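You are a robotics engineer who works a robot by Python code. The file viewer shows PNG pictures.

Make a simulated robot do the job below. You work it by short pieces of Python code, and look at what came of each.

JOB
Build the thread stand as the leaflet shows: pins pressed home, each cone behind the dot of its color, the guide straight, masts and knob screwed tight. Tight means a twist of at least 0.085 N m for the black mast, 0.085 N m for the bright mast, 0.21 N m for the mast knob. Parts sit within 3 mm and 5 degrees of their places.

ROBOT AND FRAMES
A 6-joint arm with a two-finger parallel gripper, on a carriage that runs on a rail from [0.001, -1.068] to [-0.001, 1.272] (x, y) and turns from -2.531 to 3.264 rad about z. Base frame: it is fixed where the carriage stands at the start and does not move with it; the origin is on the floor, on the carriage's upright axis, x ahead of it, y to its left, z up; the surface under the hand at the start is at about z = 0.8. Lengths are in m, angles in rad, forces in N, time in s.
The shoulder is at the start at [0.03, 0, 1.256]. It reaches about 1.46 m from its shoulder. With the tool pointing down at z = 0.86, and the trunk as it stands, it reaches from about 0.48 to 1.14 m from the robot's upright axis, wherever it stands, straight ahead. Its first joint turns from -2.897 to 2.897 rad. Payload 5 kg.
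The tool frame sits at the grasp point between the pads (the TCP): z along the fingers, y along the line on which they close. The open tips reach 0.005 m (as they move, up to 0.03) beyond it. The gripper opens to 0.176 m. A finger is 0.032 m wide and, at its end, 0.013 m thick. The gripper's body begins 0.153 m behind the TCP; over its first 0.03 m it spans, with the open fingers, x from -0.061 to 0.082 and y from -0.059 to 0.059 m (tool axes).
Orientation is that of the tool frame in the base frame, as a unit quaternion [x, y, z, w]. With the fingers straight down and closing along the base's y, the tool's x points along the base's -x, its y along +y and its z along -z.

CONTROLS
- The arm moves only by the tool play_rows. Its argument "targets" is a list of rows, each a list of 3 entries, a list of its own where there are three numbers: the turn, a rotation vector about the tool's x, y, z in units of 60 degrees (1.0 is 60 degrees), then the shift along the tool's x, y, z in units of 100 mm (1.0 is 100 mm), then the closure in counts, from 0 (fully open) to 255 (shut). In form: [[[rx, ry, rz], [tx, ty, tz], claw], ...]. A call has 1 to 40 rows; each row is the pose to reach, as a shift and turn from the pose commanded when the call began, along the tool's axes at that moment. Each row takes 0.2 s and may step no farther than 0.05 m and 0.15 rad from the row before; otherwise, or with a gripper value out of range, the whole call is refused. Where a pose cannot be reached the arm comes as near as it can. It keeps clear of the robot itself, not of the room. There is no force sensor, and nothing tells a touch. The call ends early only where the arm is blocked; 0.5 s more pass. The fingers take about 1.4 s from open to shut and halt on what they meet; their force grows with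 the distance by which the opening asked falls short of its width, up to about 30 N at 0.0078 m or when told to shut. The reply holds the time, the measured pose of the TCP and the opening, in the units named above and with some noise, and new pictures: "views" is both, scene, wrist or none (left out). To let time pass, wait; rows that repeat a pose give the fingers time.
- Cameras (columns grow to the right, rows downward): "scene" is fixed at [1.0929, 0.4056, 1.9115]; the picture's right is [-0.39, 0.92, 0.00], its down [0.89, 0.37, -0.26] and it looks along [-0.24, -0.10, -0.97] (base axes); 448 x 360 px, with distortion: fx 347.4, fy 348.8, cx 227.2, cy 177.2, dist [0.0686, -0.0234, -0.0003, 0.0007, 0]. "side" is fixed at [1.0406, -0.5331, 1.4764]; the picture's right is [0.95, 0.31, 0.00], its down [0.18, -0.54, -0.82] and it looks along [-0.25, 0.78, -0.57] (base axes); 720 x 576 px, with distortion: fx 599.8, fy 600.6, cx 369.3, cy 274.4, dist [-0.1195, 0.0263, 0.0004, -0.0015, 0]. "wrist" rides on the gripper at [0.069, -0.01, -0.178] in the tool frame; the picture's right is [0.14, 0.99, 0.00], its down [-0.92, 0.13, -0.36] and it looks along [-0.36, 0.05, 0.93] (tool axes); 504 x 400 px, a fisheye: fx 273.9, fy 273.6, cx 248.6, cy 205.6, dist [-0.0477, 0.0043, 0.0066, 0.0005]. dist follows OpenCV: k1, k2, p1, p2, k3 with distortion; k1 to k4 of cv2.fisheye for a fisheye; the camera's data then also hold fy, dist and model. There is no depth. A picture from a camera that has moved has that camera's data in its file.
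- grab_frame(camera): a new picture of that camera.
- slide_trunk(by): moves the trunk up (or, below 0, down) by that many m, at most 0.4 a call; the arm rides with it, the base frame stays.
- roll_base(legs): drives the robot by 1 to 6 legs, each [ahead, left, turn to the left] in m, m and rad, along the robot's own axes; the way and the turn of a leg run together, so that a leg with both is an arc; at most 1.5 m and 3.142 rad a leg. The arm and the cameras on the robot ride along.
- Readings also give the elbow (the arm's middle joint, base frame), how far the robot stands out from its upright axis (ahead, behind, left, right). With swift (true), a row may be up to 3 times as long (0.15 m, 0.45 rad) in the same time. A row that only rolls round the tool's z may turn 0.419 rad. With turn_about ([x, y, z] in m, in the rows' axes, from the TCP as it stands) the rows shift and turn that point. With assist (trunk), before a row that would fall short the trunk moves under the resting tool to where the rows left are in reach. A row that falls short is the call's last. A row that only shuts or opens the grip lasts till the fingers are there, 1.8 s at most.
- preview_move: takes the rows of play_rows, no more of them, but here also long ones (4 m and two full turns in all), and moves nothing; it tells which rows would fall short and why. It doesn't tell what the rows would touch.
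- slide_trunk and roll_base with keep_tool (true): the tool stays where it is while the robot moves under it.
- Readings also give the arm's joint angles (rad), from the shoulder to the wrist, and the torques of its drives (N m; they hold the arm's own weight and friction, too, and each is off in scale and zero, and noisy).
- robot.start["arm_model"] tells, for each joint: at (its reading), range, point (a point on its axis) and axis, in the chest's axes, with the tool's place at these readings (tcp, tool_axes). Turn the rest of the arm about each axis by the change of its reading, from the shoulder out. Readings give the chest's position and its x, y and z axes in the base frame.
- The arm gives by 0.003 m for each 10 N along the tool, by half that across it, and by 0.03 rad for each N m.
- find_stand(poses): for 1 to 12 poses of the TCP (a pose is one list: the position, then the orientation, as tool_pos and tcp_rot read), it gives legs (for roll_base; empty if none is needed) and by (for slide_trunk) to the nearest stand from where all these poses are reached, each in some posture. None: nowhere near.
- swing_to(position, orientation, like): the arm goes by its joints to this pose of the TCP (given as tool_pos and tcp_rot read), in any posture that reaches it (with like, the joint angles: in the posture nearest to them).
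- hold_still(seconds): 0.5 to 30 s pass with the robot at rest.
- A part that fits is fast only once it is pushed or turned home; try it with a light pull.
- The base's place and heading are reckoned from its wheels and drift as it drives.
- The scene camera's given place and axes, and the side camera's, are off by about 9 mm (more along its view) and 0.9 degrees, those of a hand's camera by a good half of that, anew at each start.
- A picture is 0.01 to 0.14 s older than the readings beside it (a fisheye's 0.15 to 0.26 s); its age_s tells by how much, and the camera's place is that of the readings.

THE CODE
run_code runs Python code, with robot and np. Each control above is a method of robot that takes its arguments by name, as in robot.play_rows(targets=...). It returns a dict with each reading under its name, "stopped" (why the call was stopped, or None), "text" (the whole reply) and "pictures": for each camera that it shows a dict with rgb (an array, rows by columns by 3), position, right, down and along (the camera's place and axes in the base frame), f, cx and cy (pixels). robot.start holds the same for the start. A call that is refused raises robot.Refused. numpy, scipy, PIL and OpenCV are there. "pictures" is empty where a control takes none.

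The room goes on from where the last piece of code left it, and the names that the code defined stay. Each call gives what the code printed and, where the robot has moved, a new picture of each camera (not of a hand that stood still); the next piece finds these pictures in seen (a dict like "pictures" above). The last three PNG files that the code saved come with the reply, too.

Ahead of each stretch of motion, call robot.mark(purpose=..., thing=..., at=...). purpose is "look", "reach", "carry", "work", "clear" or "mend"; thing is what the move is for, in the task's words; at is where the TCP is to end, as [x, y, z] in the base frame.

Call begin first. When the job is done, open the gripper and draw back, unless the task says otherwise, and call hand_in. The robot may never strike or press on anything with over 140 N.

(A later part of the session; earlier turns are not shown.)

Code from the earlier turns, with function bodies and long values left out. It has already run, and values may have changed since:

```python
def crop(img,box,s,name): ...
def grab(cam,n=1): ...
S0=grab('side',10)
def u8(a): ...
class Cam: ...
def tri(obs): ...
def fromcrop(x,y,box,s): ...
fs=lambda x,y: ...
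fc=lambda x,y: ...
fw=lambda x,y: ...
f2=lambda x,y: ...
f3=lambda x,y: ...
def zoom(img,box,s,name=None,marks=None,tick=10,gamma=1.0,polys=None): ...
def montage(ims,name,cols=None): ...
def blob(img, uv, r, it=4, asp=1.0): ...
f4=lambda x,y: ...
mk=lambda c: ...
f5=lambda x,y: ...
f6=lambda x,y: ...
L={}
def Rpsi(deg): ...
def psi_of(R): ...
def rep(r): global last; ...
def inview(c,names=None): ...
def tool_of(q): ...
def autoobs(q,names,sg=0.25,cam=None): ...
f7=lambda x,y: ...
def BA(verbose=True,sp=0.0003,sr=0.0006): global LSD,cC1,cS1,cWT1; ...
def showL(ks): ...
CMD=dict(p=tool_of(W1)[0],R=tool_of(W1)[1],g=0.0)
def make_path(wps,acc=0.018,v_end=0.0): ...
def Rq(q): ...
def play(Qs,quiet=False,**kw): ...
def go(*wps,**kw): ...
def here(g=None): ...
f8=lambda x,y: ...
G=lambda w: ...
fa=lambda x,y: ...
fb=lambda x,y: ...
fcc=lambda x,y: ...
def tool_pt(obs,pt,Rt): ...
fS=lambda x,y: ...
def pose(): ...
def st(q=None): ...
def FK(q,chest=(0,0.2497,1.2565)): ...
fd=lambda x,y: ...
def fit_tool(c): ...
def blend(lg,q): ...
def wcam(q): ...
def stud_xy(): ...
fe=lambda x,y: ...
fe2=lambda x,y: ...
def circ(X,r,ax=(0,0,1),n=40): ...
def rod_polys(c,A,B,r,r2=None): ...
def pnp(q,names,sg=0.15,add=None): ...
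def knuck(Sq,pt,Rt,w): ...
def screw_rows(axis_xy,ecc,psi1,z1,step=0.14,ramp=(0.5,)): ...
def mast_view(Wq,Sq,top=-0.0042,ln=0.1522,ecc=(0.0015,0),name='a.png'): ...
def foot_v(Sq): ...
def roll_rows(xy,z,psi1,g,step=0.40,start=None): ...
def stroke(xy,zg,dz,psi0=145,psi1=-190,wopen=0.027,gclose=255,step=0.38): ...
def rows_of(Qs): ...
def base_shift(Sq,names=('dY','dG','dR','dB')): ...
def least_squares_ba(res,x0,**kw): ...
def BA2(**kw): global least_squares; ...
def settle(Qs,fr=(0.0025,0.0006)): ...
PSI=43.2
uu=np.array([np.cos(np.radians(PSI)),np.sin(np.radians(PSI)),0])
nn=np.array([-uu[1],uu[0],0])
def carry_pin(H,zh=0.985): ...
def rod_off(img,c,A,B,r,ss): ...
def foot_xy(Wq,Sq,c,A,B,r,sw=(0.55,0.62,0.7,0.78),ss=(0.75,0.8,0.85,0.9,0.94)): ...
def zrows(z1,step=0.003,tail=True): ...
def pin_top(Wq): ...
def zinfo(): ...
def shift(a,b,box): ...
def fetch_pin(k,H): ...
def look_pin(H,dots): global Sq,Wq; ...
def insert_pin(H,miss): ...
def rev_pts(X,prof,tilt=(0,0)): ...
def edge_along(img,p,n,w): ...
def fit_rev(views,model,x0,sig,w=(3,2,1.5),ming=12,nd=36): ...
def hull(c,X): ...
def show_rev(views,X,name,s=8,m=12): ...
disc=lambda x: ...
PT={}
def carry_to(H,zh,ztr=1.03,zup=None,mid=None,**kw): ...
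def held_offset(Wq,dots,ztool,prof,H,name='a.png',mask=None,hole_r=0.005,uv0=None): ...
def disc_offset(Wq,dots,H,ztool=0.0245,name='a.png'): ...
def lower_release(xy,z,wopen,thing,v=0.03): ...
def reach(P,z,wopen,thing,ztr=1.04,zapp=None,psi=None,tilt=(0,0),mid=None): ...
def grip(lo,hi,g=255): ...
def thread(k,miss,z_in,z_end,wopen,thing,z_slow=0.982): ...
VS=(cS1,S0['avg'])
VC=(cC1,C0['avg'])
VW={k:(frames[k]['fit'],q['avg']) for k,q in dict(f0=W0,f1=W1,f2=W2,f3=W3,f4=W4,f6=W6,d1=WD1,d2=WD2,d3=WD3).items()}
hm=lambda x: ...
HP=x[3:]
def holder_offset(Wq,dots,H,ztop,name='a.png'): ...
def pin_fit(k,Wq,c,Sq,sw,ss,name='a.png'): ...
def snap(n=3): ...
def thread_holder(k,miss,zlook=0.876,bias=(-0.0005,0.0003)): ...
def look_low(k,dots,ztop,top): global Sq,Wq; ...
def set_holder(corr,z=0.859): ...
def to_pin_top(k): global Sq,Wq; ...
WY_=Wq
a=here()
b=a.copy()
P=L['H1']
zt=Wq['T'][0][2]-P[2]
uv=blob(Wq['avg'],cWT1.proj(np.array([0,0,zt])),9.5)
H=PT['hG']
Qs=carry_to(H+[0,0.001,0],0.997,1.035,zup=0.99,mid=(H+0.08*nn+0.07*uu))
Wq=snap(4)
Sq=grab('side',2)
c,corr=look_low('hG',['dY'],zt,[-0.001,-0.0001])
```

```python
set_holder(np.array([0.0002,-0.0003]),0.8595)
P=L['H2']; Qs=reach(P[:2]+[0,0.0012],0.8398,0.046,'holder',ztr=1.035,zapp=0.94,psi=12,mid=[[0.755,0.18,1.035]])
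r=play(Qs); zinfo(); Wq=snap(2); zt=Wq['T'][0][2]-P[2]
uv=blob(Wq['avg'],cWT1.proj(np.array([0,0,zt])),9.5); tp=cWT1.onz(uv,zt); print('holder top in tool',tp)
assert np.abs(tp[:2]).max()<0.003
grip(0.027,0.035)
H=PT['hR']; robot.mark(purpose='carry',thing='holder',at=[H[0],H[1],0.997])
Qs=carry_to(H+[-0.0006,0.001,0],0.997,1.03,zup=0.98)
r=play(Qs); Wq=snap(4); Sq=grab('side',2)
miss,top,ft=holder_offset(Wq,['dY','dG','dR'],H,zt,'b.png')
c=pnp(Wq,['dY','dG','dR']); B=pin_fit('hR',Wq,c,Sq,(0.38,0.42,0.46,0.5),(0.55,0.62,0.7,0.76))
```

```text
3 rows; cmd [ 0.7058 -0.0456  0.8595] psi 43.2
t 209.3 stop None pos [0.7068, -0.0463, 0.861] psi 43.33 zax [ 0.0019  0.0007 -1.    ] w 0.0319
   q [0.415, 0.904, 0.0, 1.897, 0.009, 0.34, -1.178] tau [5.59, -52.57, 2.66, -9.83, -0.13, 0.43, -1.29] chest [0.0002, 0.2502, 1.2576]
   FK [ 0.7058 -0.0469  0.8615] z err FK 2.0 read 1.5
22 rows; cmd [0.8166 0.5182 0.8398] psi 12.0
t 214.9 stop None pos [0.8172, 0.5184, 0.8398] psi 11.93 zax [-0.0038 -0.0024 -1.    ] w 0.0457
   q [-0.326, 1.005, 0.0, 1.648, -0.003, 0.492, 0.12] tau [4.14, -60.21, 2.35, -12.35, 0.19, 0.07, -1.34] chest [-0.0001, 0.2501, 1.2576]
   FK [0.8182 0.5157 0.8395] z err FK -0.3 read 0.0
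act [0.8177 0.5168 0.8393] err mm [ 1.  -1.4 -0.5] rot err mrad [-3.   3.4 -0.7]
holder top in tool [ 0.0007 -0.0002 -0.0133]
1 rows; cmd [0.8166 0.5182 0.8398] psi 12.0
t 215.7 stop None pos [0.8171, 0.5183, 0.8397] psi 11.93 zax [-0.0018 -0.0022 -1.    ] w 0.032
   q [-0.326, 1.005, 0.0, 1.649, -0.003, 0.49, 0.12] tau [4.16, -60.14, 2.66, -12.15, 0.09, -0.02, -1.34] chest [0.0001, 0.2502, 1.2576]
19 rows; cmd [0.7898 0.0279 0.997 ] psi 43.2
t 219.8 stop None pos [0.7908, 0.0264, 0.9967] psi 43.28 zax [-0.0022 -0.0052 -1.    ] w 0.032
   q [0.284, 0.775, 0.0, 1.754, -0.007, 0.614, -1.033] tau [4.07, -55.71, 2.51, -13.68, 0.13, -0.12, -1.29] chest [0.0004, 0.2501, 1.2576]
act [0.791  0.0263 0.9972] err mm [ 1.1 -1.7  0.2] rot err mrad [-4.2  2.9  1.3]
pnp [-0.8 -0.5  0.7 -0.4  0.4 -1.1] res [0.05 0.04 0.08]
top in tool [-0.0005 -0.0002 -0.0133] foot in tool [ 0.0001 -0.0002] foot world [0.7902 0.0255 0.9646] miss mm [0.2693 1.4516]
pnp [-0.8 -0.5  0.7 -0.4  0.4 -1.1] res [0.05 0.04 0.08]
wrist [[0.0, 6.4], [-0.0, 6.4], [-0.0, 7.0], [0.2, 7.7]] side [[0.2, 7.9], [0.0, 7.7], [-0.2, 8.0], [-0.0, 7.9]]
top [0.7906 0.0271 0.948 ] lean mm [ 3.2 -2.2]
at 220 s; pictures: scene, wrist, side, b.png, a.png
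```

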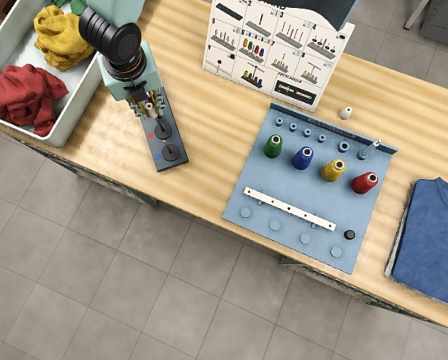

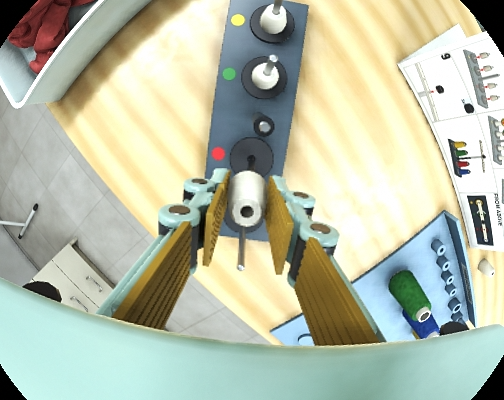

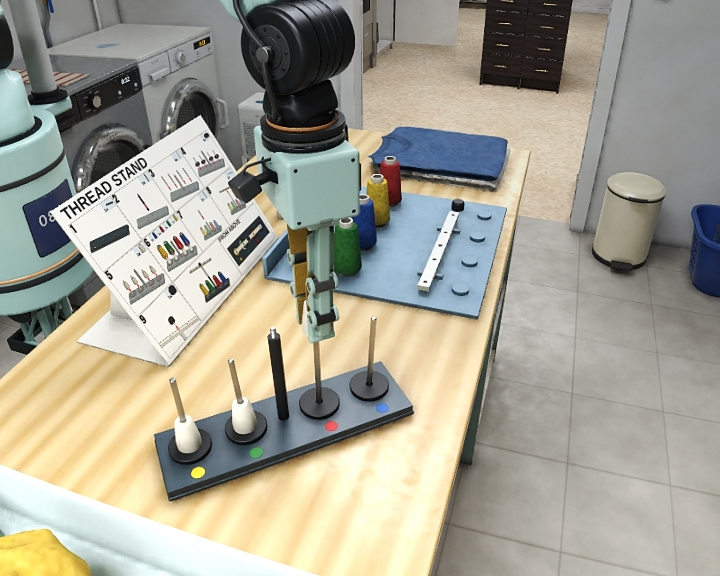

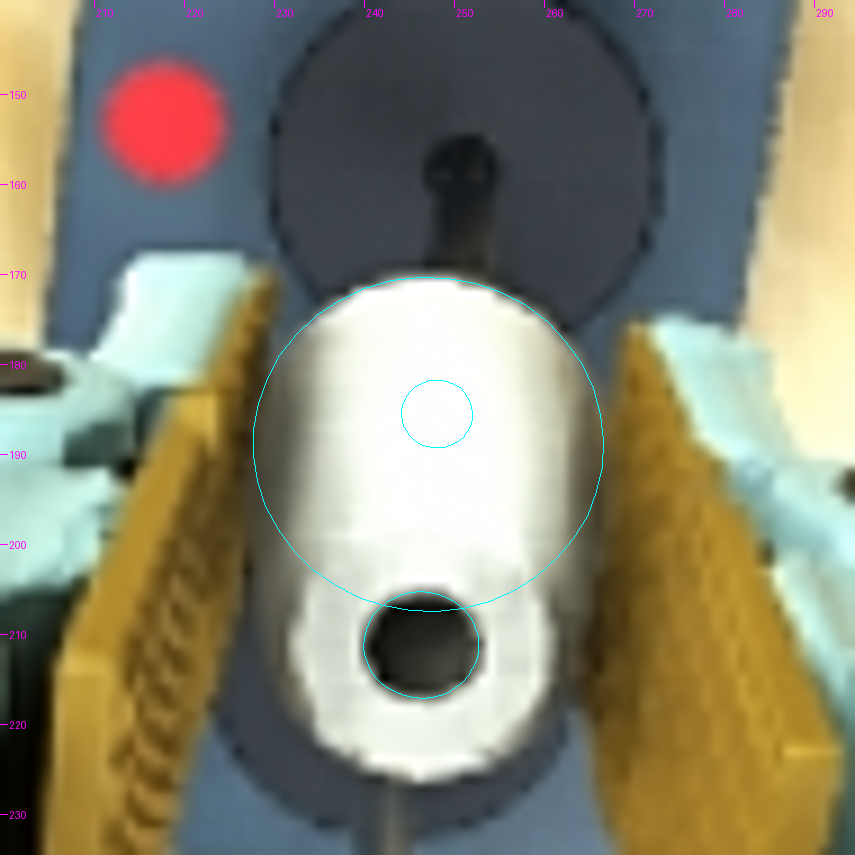

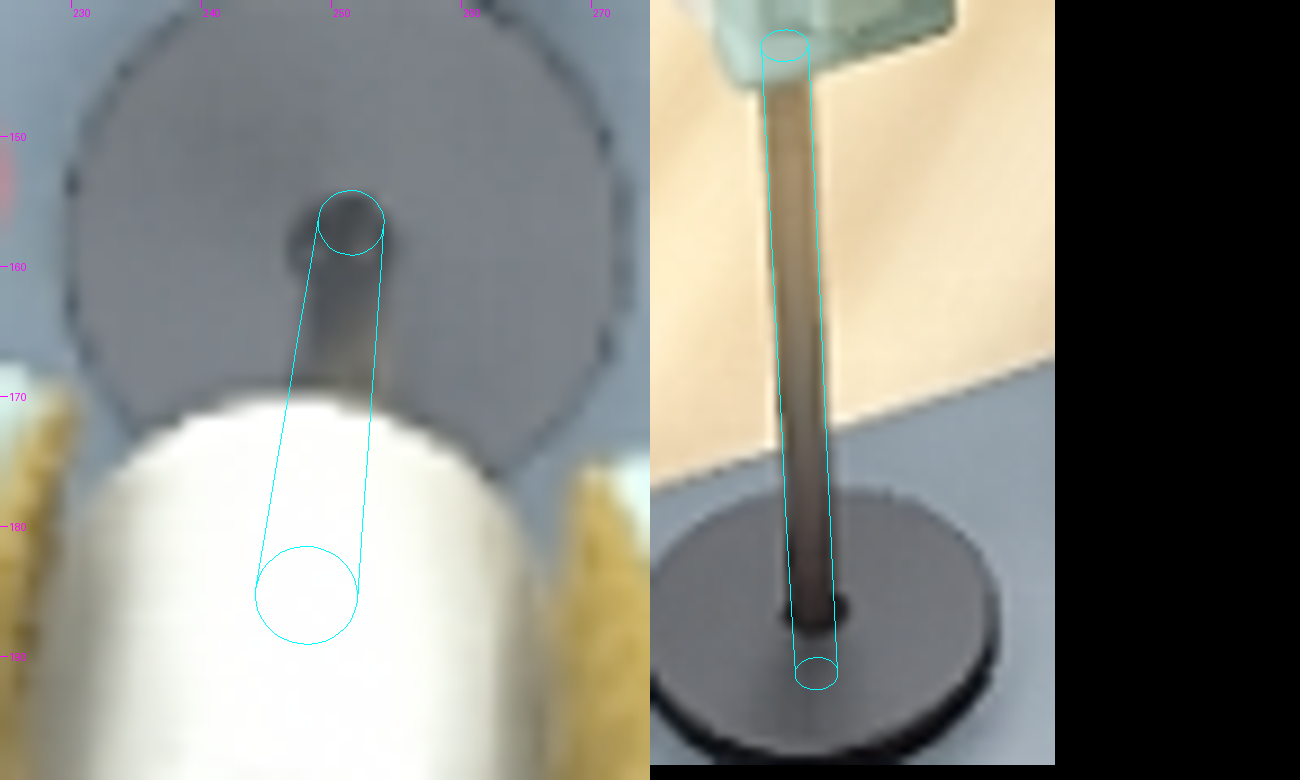

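```python
WR_=Wq;cR_=c
PT['hR']=np.array([0.7904,0.0272,0.948])
thread_holder('hR',np.array([-0.0001,0.0016]),bias=(-0.0003,0.0002))
c,corr=look_low('hR',['dG'],zt,[-0.0005,-0.0002])
zoom(WR_['avg'],(222,248,262,288),16,'b.png',{'B':cR_.proj(PT['hB'])},5,1.4)
```

```text
5 rows; cmd [0.7897 0.0293 0.966 ] psi 43.2
t 221.1 stop None pos [0.7909, 0.0277, 0.9657] psi 43.28 zax [-0.0037 -0.0015 -1.    ] w 0.032
   q [0.284, 0.812, 0.0, 1.761, -0.005, 0.572, -1.033] tau [4.16, -56.02, 2.24, -13.19, 0.17, 0.05, -1.34] chest [0.0001, 0.2501, 1.2576]
   FK [0.7904 0.0268 0.9656] z err FK -0.4 read -0.3
7 rows; cmd [0.7864 0.0316 0.876 ] psi 43.2
t 222.8 stop None pos [0.7876, 0.0302, 0.8765] psi 43.28 zax [-0.0022 -0.0052 -1.    ] w 0.032
   q [0.281, 0.92, 0.0, 1.772, -0.009, 0.452, -1.028] tau [4.29, -57.7, 2.33, -11.99, 0.15, 0.05, -1.28] chest [0.0002, 0.2501, 1.2576]
   FK [0.7869 0.0299 0.8771] z err FK 1.1 read 0.5
act [0.7872 0.0301 0.8768] err mm [ 0.8 -1.5  0.8] rot err mrad [-3.3  2.8  1.2]
pnp [-0.7  0.4 -0.1  0.1  0.1 -0.3] res [0.02]
holder mid [0.7869 0.0306 0.867 ] off axis mm [-0.5  1.3]
at 223 s; pictures: scene, wrist, side, a.png, b.png
```

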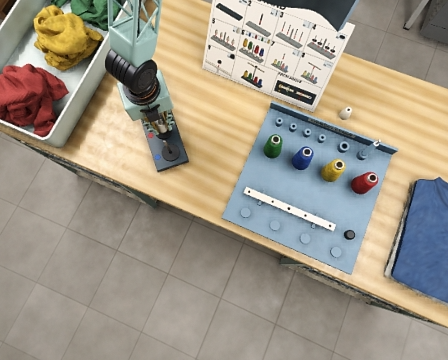

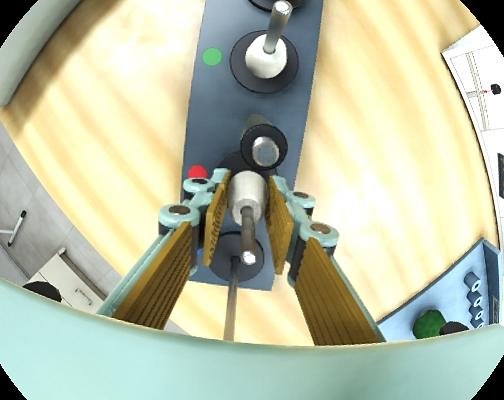

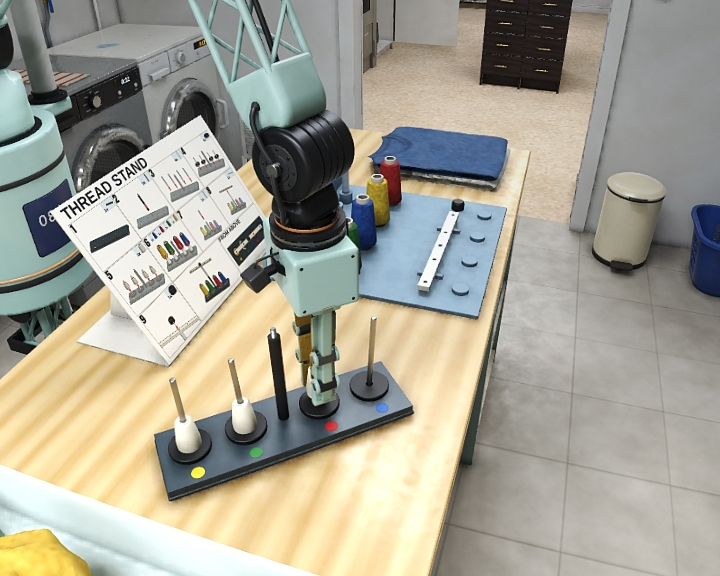

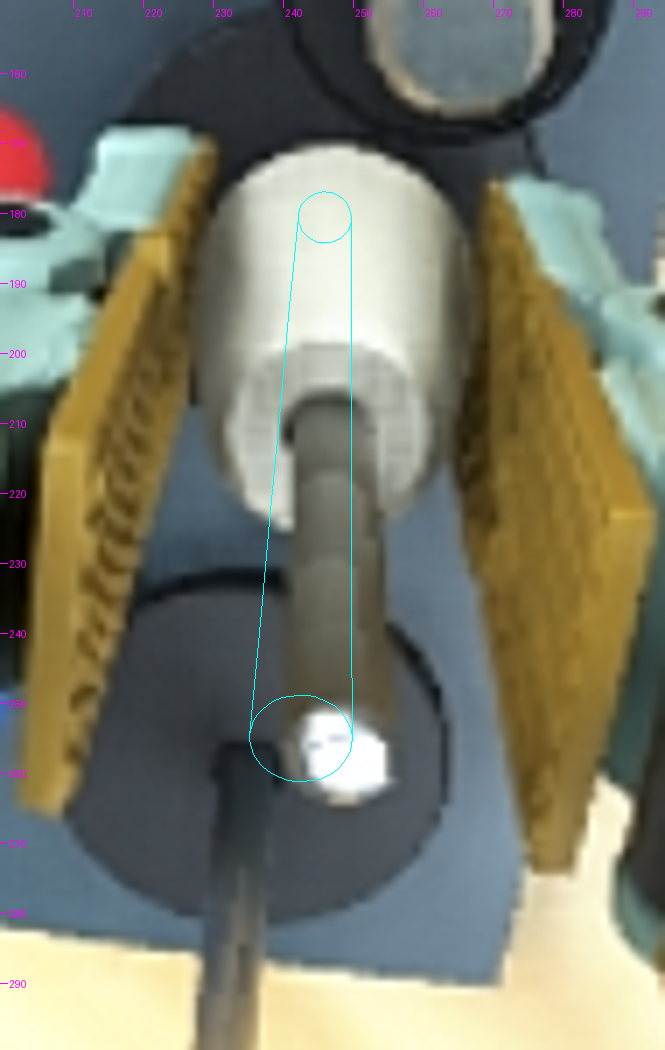

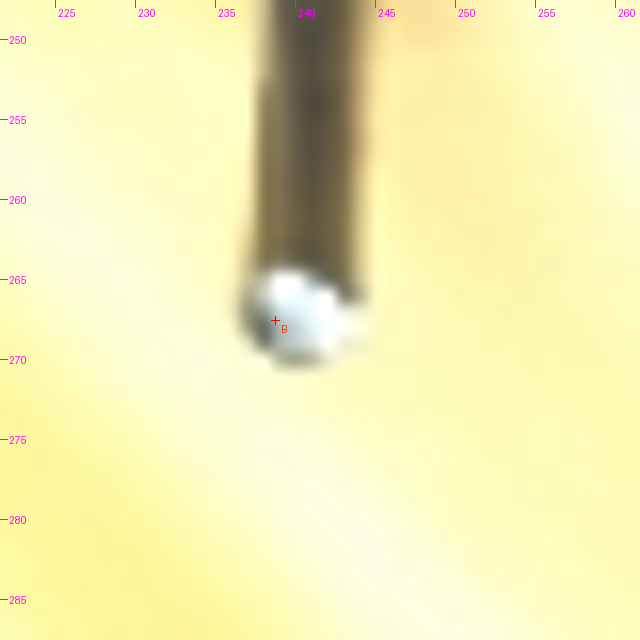

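```python
def set_holder(corr,z=0.859):
    xy=CMD['p'][:2]+corr
    play(make_path([dict(p=[*xy,CMD['p'][2]-0.003],v=0.004,r=0.001),dict(p=[*xy,z],v=0.007)])); zinfo()
    robot.mark(purpose='clear',thing='holder',at=[xy[0],xy[1],1.03])
    play([here(G(0.044))],quiet=True)
set_holder(np.array([0.0005,-0.0015]),0.8585)
PT['hB']=PT['hB']+0.0014*nn
P=L['H3']; Qs=reach(P[:2]+[0,0.001],0.8312,0.048,'holder',ztr=1.035,zapp=0.97,psi=0,mid=[[0.60,0.47,1.035]]); print(Qs[:,:4].round(3).tolist())
print(robot.preview_move(targets=rows_of(Qs))['text'])
```

```text
3 rows; cmd [0.7869 0.0301 0.8585] psi 43.2
t 223.8 stop None pos [0.7886, 0.0296, 0.8596] psi 43.28 zax [-0.003  -0.0033 -1.    ] w 0.032
   q [0.283, 0.944, 0.0, 1.766, -0.007, 0.433, -1.03] tau [4.16, -58.13, 2.33, -11.5, 0.17, 0.03, -1.35] chest [0.0001, 0.2502, 1.2576]
   FK [0.788  0.0283 0.8596] z err FK 1.1 read 1.1
[[0.787, 0.03, 0.875, 0.754], [0.787, 0.03, 0.91, 0.754], [0.787, 0.03, 0.956, 0.754], [0.787, 0.03, 1.002, 0.754], [0.777, 0.053, 1.035, 0.754], [0.759, 0.096, 1.035, 0.754], [0.741, 0.139, 1.035, 0.754], [0.723, 0.181, 1.035, 0.754], [0.704, 0.224, 1.035, 0.754], [0.686, 0.267, 1.035, 0.754], [0.668, 0.31, 1.035, 0.754], [0.65, 0.352, 1.035, 0.754], [0.632, 0.395, 1.035, 0.754], [0.612, 0.437, 1.033, 0.732], [0.587, 0.476, 1.026, 0.646], [0.563, 0.502, 1.014, 0.506], [0.542, 0.52, 1.002, 0.366], [0.521, 0.538, 0.989, 0.225], [0.499, 0.556, 0.975, 0.085], [0.487, 0.566, 0.936, 0.002], [0.487, 0.567, 0.9, 0.0], [0.487, 0.567, 0.867, 0.0], [0.487, 0.567, 0.847, 0.0], [0.487, 0.567, 0.839, 0.0], [0.487, 0.567, 0.831, 0.0]]
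every row is in reach
at 224 s; pictures: scene, wrist, side
```

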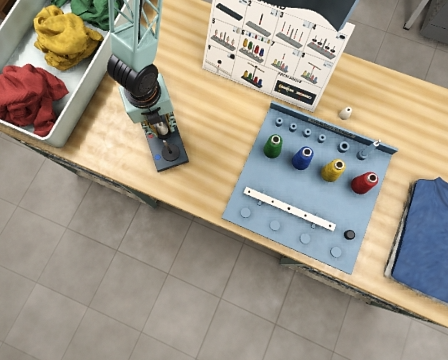

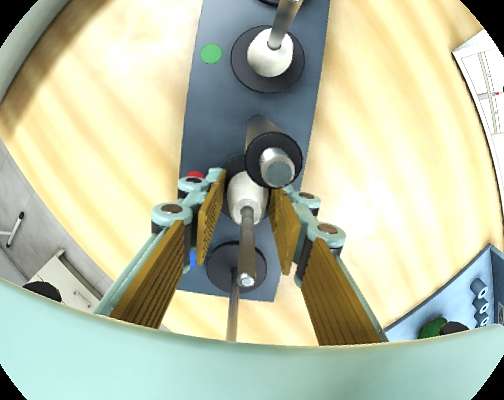

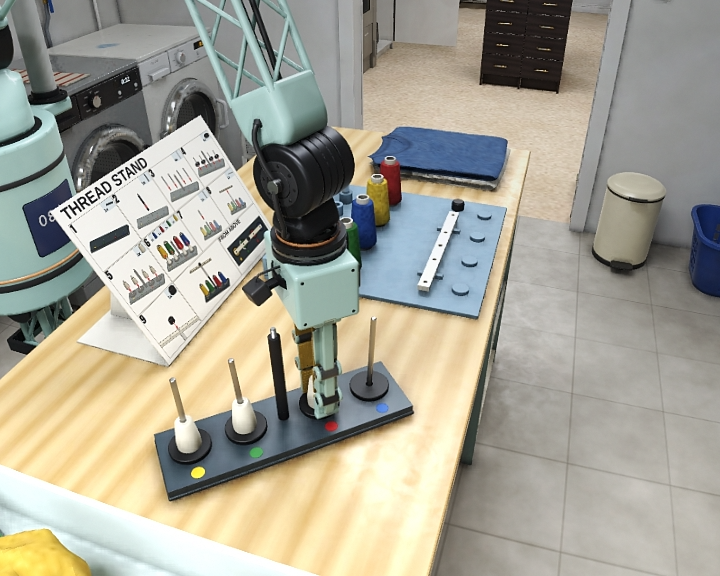

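```python
r=play(Qs); zinfo(); Wq=snap(2); zt=Wq['T'][0][2]-P[2]
uv=blob(Wq['avg'],cWT1.proj(np.array([0,0,zt])),9.5); tp=cWT1.onz(uv,zt); print('holder top in tool',tp)
assert np.abs(tp[:2]).max()<0.003
grip(0.027,0.035)
H=PT['hB']; robot.mark(purpose='carry',thing='holder',at=[H[0],H[1],0.997])
x,y,z=CMD['p']; Hh=H+[-0.0008,0.0012,0]
Qs=settle(make_path([dict(p=[x,y,z+0.012],v=0.012,r=0.002),dict(p=[x,y,1.0],r=0.05),dict(p=[0.60,0.46,1.02],psi=10,r=0.05),dict(p=[Hh[0],Hh[1],1.025],psi=PSI,r=0.02),dict(p=[Hh[0],Hh[1],0.997],v=0.02)])); print(Qs[:,:3].round(3).tolist())
r=play(Qs); Wq=snap(4); Sq=grab('side',2)
miss,top,ft=holder_offset(Wq,['dG','dR','dB'],H,zt,'b.png')
c=pnp(Wq,['dG','dR','dB']); B=pin_fit('hB',Wq,c,Sq,(0.38,0.42,0.46,0.5),(0.55,0.62,0.7,0.76))
```

```text
25 rows; cmd [0.4867 0.5665 0.8312] psi 0.0
t 229.8 stop None pos [0.4868, 0.5666, 0.8317] psi -0.00 zax [ 0.002 -0.004 -1.   ] w 0.0479
   q [-0.606, 0.88, 0.0, 2.302, 0.075, -0.038, 0.532] tau [4.52, -47.53, 2.75, -4.55, -0.15, -0.01, -1.1] chest [-0.0001, 0.2502, 1.2576]
   FK [0.4862 0.5647 0.8308] z err FK -0.4 read 0.5
act [0.4861 0.5651 0.8312] err mm [-0.5 -1.4  0. ] rot err mrad [-3.3 -0.4 -0.1]
holder top in tool [-0.001  -0.0005 -0.0125]
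1 rows; cmd [0.4867 0.5665 0.8312] psi 0.0
t 230.7 stop None pos [0.4869, 0.5666, 0.8314] psi -0.00 zax [ 0.002 -0.002 -1.   ] w 0.0329
   q [-0.606, 0.88, 0.0, 2.302, 0.075, -0.04, 0.531] tau [4.13, -47.39, 2.19, -4.88, 0.13, 0.12, -1.3] chest [0.0001, 0.2502, 1.2576]
[[0.487, 0.567, 0.842], [0.487, 0.567, 0.863], [0.487, 0.567, 0.901], [0.487, 0.567, 0.946], [0.495, 0.559, 0.988], [0.524, 0.531, 1.007], [0.556, 0.501, 1.012], [0.588, 0.469, 1.017], [0.616, 0.435, 1.02], [0.642, 0.398, 1.021], [0.667, 0.361, 1.021], [0.692, 0.324, 1.022], [0.718, 0.287, 1.022], [0.743, 0.249, 1.023], [0.768, 0.212, 1.023], [0.793, 0.175, 1.024], [0.818, 0.138, 1.024], [0.841, 0.104, 1.025], [0.85, 0.091, 1.009], [0.85, 0.091, 1.0], [0.85, 0.091, 0.998], [0.85, 0.091, 0.997]]
22 rows; cmd [0.8504 0.0908 0.997 ] psi 43.2
t 235.5 stop None pos [0.8514, 0.0904, 0.9967] psi 43.28 zax [-0.0026  0.0011 -1.    ] w 0.0329
   q [0.194, 0.819, 0.0, 1.639, 0.0, 0.686, -0.948] tau [4.46, -57.29, 1.79, -14.19, 0.11, 0.04, -1.33] chest [0.0002, 0.2502, 1.2576]
act [0.8508 0.0891 0.9974] err mm [ 0.4 -1.7  0.4] rot err mrad [-0.1  2.3  1. ]
pnp [-0.9 -0.1  0.4 -0.3  0.6  1.2] res [0.09 0.02 0.09]
top in tool [-0.0015 -0.0003 -0.0125] foot in tool [-0.0008 -0.0001] foot world [0.8505 0.0895 0.9638] miss mm [0.7724 0.1391]
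pnp [-0.9 -0.1  0.4 -0.3  0.6  1.2] res [0.09 0.02 0.09]
wrist [[0.1, 5.8], [0.1, 5.7], [-0.2, 5.0], [-0.2, 4.8]] side [[0.0, 7.6], [0.2, 8.0], [-0.1, 8.2], [-0.1, 7.9]]
top [0.8508 0.092  0.948 ] lean mm [4.8 7.8]
at 235 s; pictures: scene, wrist, side, b.png, a.png
```

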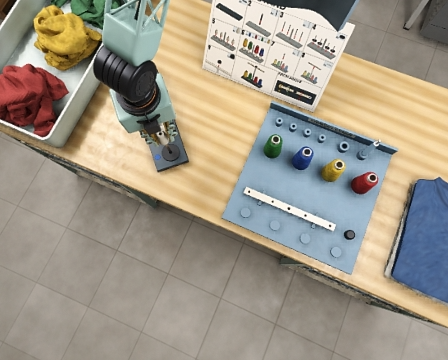

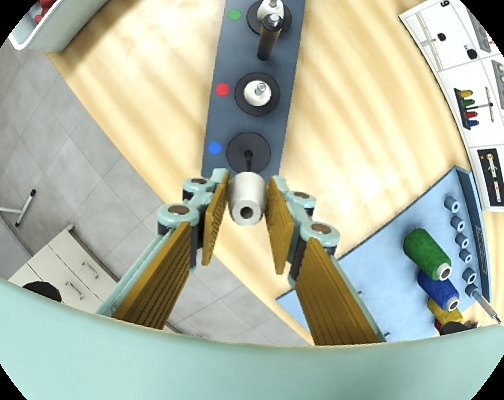

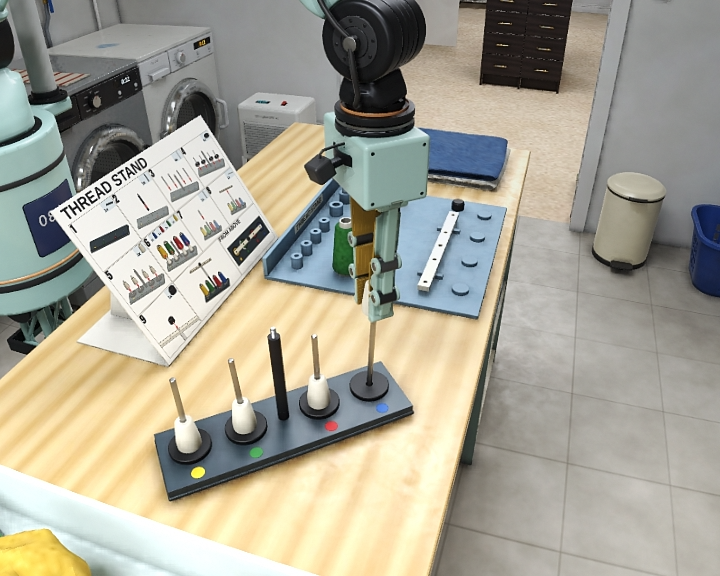

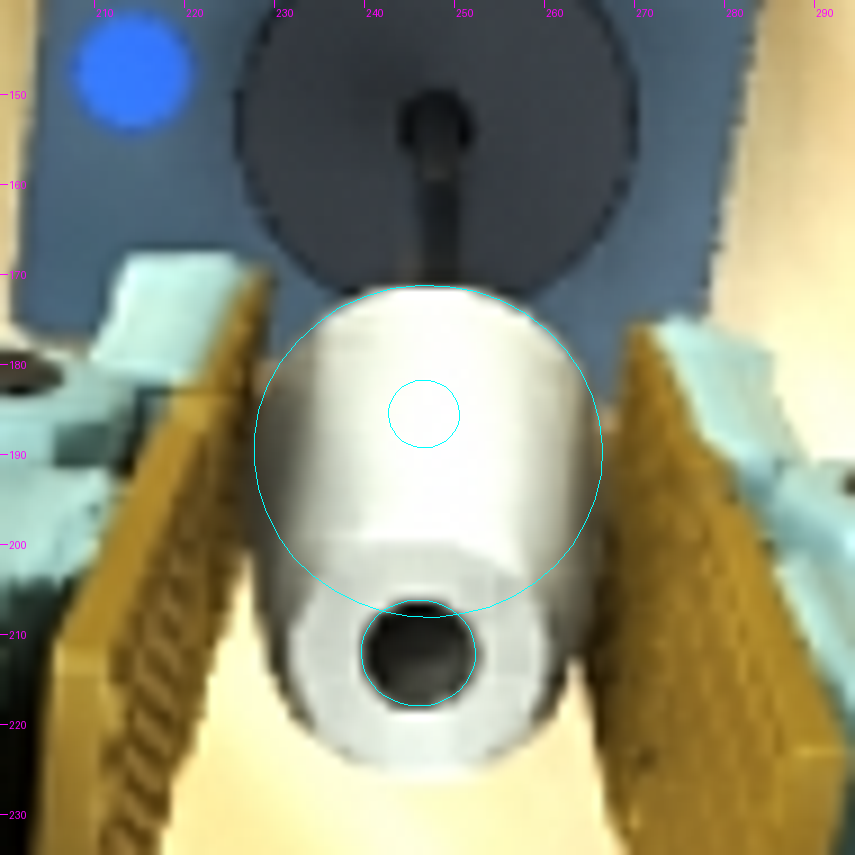

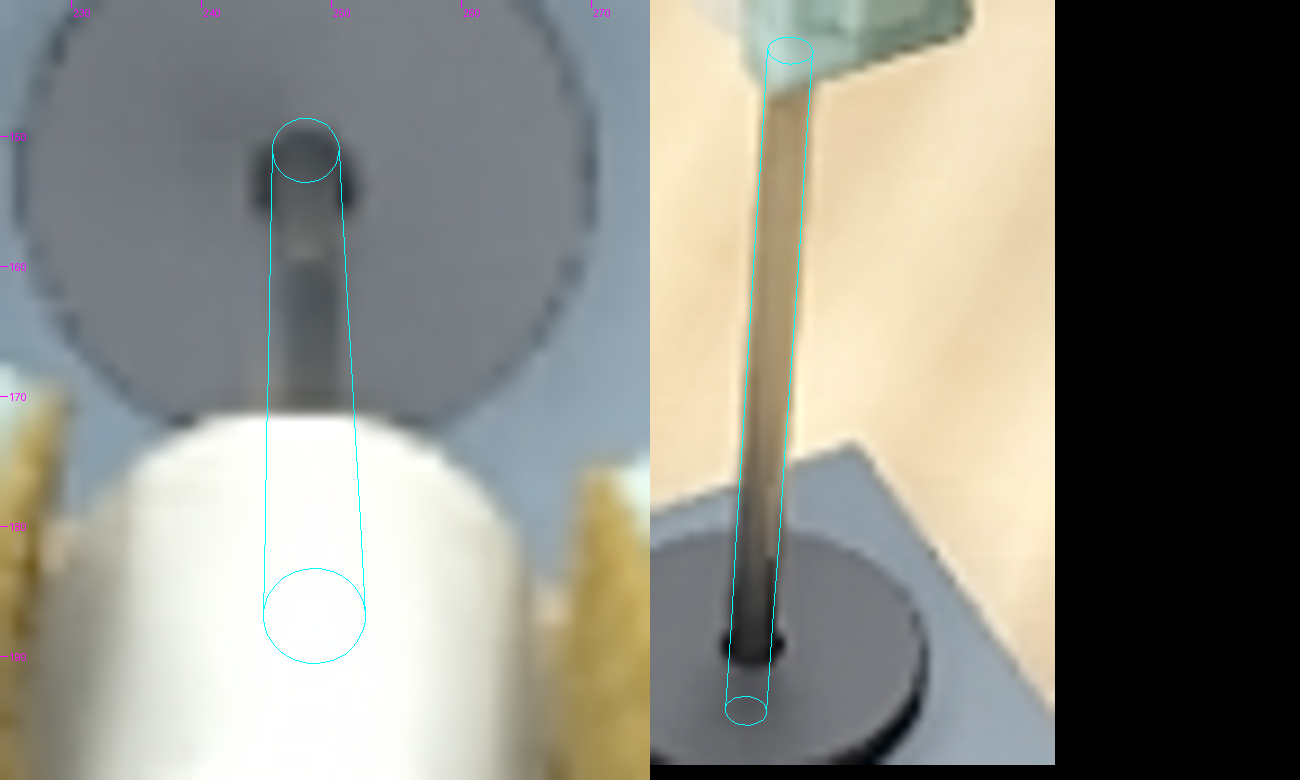

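```python
PT['hB']=np.array([0.8514,0.0902,0.948])
thread_holder('hB',np.array([0.0006,0.0005]),bias=(-0.0003,-0.0003))
c,corr=look_low('hB',['dR'],zt,[-0.0013,-0.0002])
```

```text
5 rows; cmd [0.851  0.0913 0.966 ] psi 43.2
t 236.8 stop None pos [0.8514, 0.0919, 0.9672] psi 43.28 zax [-0.0026  0.0011 -1.    ] w 0.0329
   q [0.194, 0.853, 0.0, 1.644, 0.002, 0.646, -0.948] tau [4.11, -57.06, 2.4, -13.71, 0.15, -0.14, -1.26] chest [-0.0, 0.2502, 1.2576]
   FK [0.8514 0.0887 0.9678] z err FK 1.8 read 1.2
7 rows; cmd [0.8452 0.0849 0.876 ] psi 43.2
t 238.4 stop None pos [0.8465, 0.0834, 0.8771] psi 43.33 zax [ 0.0026 -0.0011 -1.    ] w 0.0329
   q [0.202, 0.956, 0.0, 1.658, 0.0, 0.524, -0.955] tau [4.59, -58.49, 2.48, -12.71, 0.21, 0.01, -1.36] chest [-0.0, 0.2502, 1.2576]
   FK [0.8465 0.0825 0.8776] z err FK 1.6 read 1.1
act [0.8463 0.0828 0.8771] err mm [ 1.1 -2.1  1.1] rot err mrad [-0.5 -3.   0.5]
pnp [-0.6  0.3 -0.1  0.1  0.1 -0.2] res [0.02]
holder mid [0.8468 0.0839 0.8665] off axis mm [ 0.9 -0.2]
at 238 s; pictures: scene, wrist, side, a.png
```

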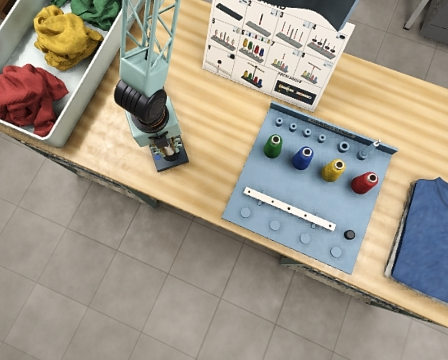

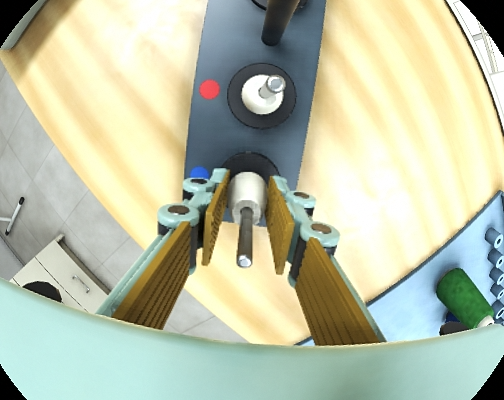

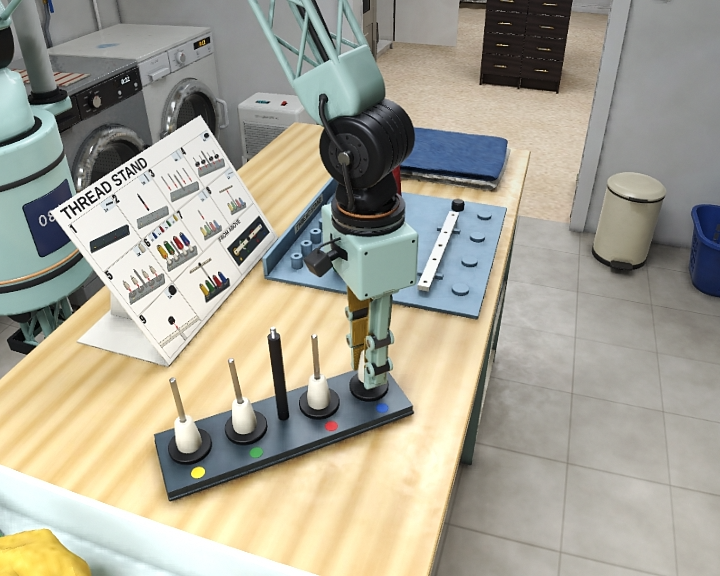

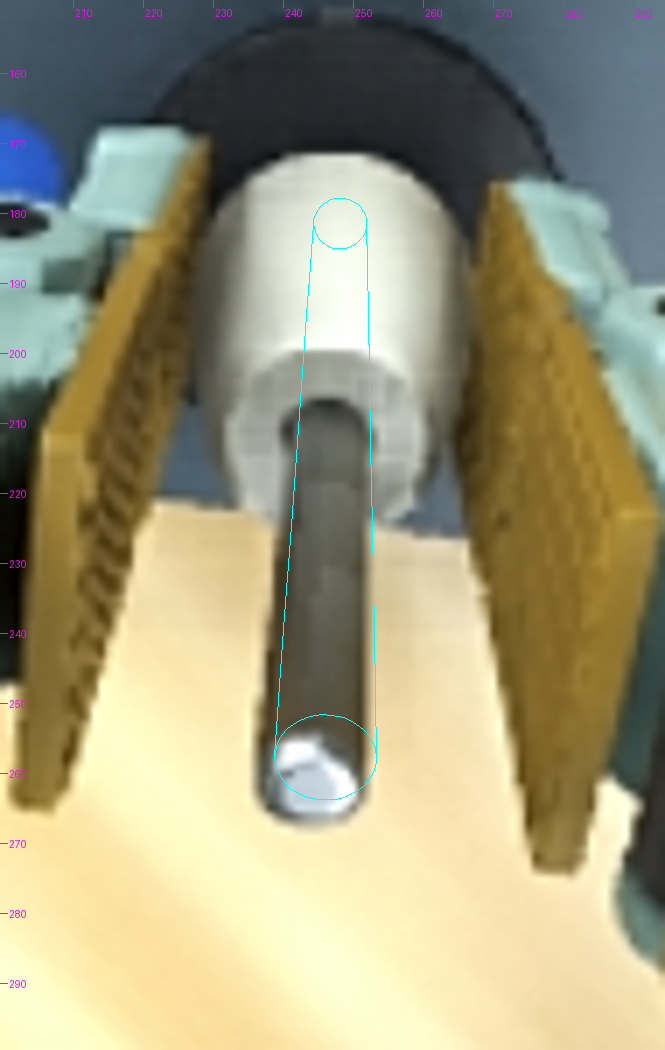

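```python
set_holder(np.array([-0.0008,0.0]),0.8585)
to_pin_top('hB')
c=pnp(Wq,['dR','dB']); A=L['hB'];B=A+[0,0,0.131]; u,v=cS1.proj(B)
montage([zoom(Wq['avg'],(215,135,280,225),11,None,None,10,1.0,rod_polys(c,A,B,0.0035)),zoom(Sq['avg'],(u-30,v-5,u+35,v+95),10,None,None,0,1,rod_polys(cS1,A,B,0.0035)+[hull(cS1,hm(np.r_[A[:2],0.8245+0.0465,HP]))])],'a.png')
pt,Rt=fit_tool(c); d=(L['hB']-pt)[:2]; print('hand off axis',-d*1000)
a=here(); a[:2]+=0.7*d; a[6]=255
r=play([a]); zinfo()
b=here(); b[2]+=0.004
r=play([b]); zinfo()
```

```text
3 rows; cmd [0.8444 0.0849 0.8585] psi 43.2
t 239.4 stop None pos [0.8446, 0.0847, 0.8599] psi 43.33 zax [ 0.0007 -0.0019 -1.    ] w 0.0329
   q [0.201, 0.977, 0.0, 1.656, 0.0, 0.506, -0.955] tau [3.68, -55.72, 2.19, -11.03, 0.09, -0.49, -1.38] chest [-0.0001, 0.2502, 1.2577]
   FK [0.846  0.0835 0.8606] z err FK 2.1 read 1.4
6 rows; cmd [0.846 0.085 0.947] psi 43.2
t 242.1 stop None pos [0.8479, 0.0833, 0.9476] psi 43.33 zax [ 0.0004 -0.0063 -1.    ] w 0.0239
   q [0.199, 0.873, 0.0, 1.658, -0.009, 0.609, -0.946] tau [4.05, -57.58, 2.42, -13.38, 0.2, 0.07, -1.36] chest [0.0002, 0.2502, 1.2576]
act [0.8471 0.0835 0.9471] err mm [ 1.2 -1.4  0.1] rot err mrad [-6.  -0.9  1. ]
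pnp [-0.7  0.9 -0.2  0.3  0.3  0.5] res [0.07 0.13]
hand off axis [0.443  0.2397]
1 rows; cmd [0.8456 0.0848 0.947 ] psi 43.2
t 242.7 stop None pos [0.8478, 0.0833, 0.9476] psi 43.33 zax [ 0.0004 -0.0063 -1.    ] w 0.0076
   q [0.199, 0.873, 0.0, 1.658, -0.009, 0.611, -0.946] tau [3.76, -57.92, 2.2, -13.42, 0.14, -0.02, -1.31] chest [0.0001, 0.2502, 1.2576]
   FK [0.8463 0.0833 0.9467] z err FK -0.3 read 0.6
1 rows; cmd [0.8456 0.0848 0.951 ] psi 43.2
t 243.1 stop None pos [0.8477, 0.0833, 0.9476] psi 43.33 zax [ 0.0004 -0.0063 -1.    ] w 0.0076
   q [0.199, 0.871, 0.0, 1.66, -0.009, 0.609, -0.946] tau [4.52, -65.21, 2.45, -15.15, 0.18, 0.22, -1.31] chest [-0.0003, 0.2501, 1.2551]
   FK [0.8462 0.0834 0.9478] z err FK -3.2 read -3.4
at 243 s; pictures: scene, wrist, side, a.png
```

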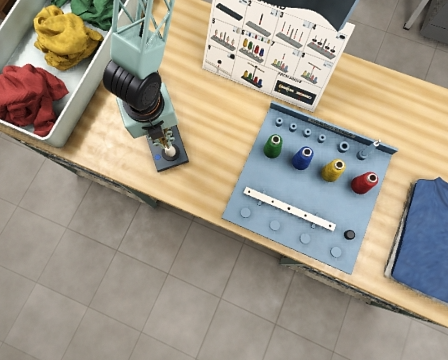

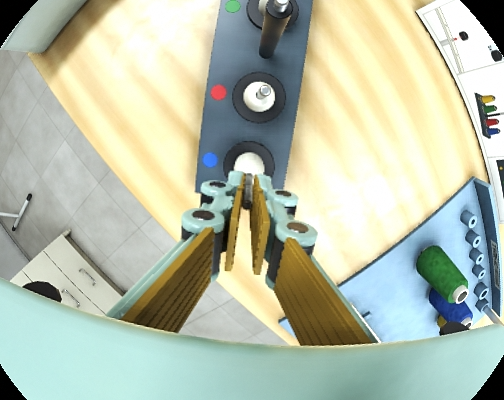

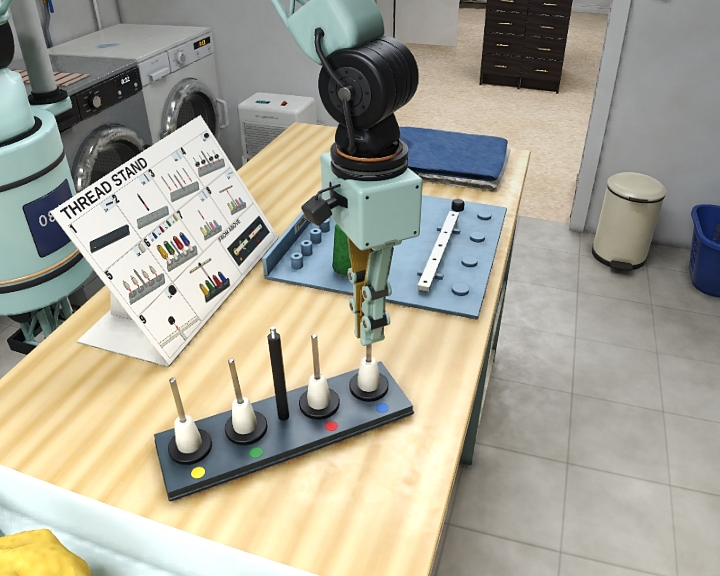

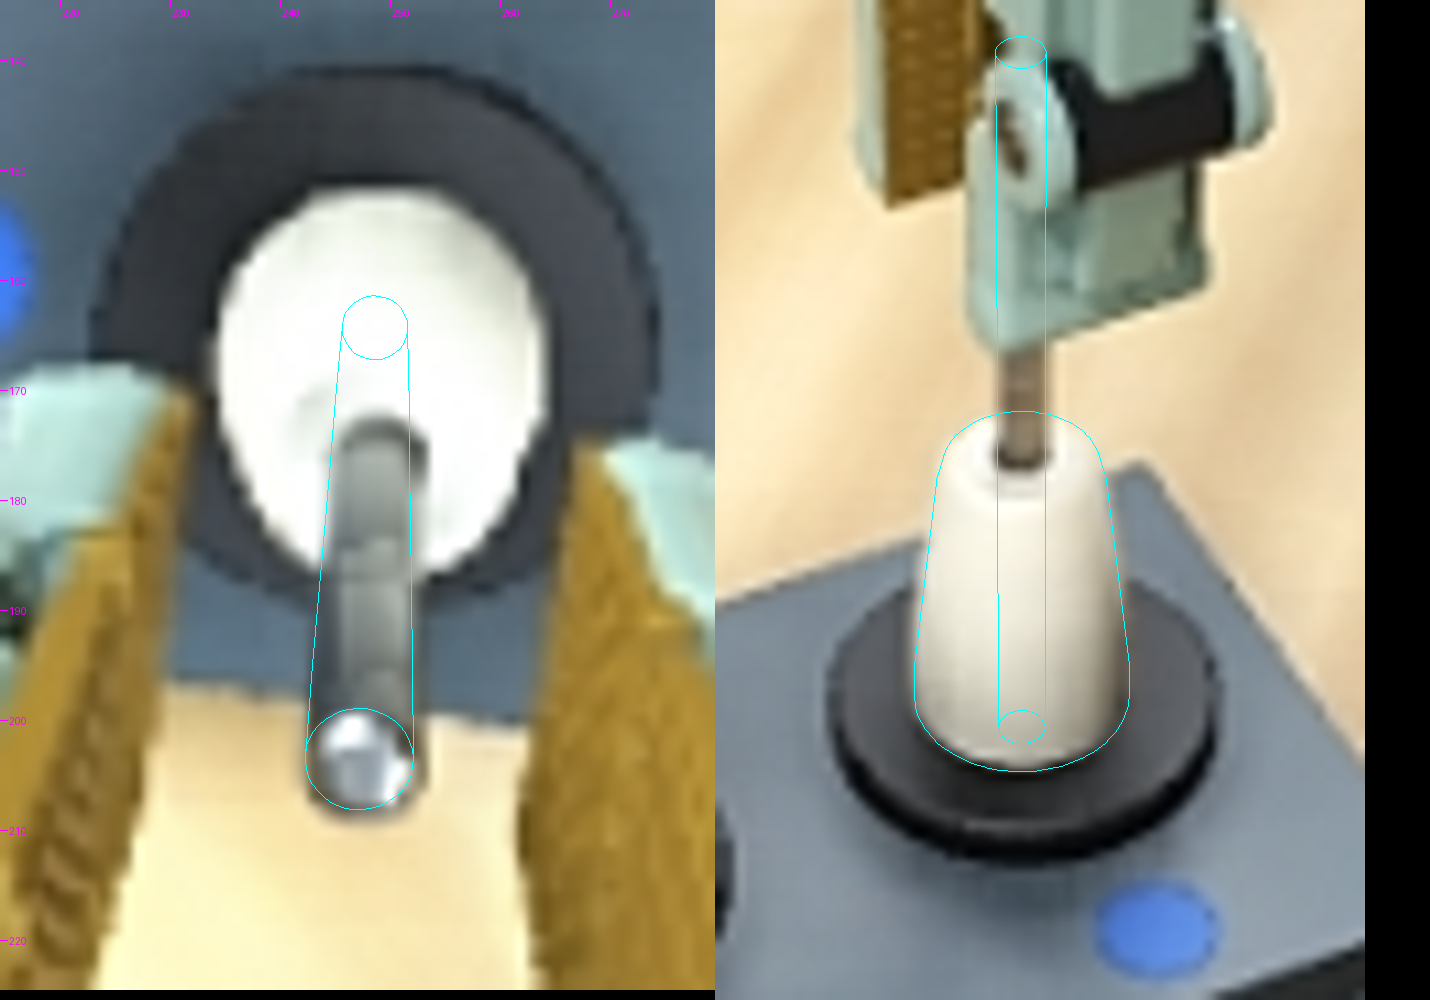

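```python
robot.mark(purpose='clear',thing='pin',at=[*CMD['p'][:2],1.02])
a=here(); a[2]=0.9473; b=a.copy(); b[6]=G(0.026); play([a,b],quiet=True)
cm=lambda x:rev_pts(x[:3],[(0.0125,0),(x[3],-x[4]),(x[5],-x[6]),(x[5]-0.004,-x[6]-0.005)])
x,e=fit_rev([VS,VC,VW['f2'],VW['f1']],cm,np.r_[L['cG'],0.019,0.014,0.027,0.102],np.r_[[0.0005]*3,[0.003]*4],ming=8); print(x,e); CP=x[3:]
ims=[]
for v,k in ((VS,'cG'),(VW['f2'],'cG'),(VW['f1'],'cG'),(VW['f4'],'cR'),(VW['d3'],'cR'),(VW['d2'],'cY'),(VW['f4'],'cY'),(VW['f4'],'cB')):
    ims+=show_rev([v],cm(np.r_[L[k],CP]),None)
montage(ims,'a.png',4)
zoom(S0['avg'],(325,210,370,282),14,'b.png',None,10,0.7,[cS1.proj(circ(L['cG']-[0,0,z],r)) for r,z in ((0.0125,0),(0.0125,0.01),(0.018,0.114))])
```

```text
[0.7047 0.3867 0.9161 0.0212 0.0118 0.0284 0.0998] 0.16529144078583616
at 244 s; pictures: scene, wrist, side, a.png, b.png
```

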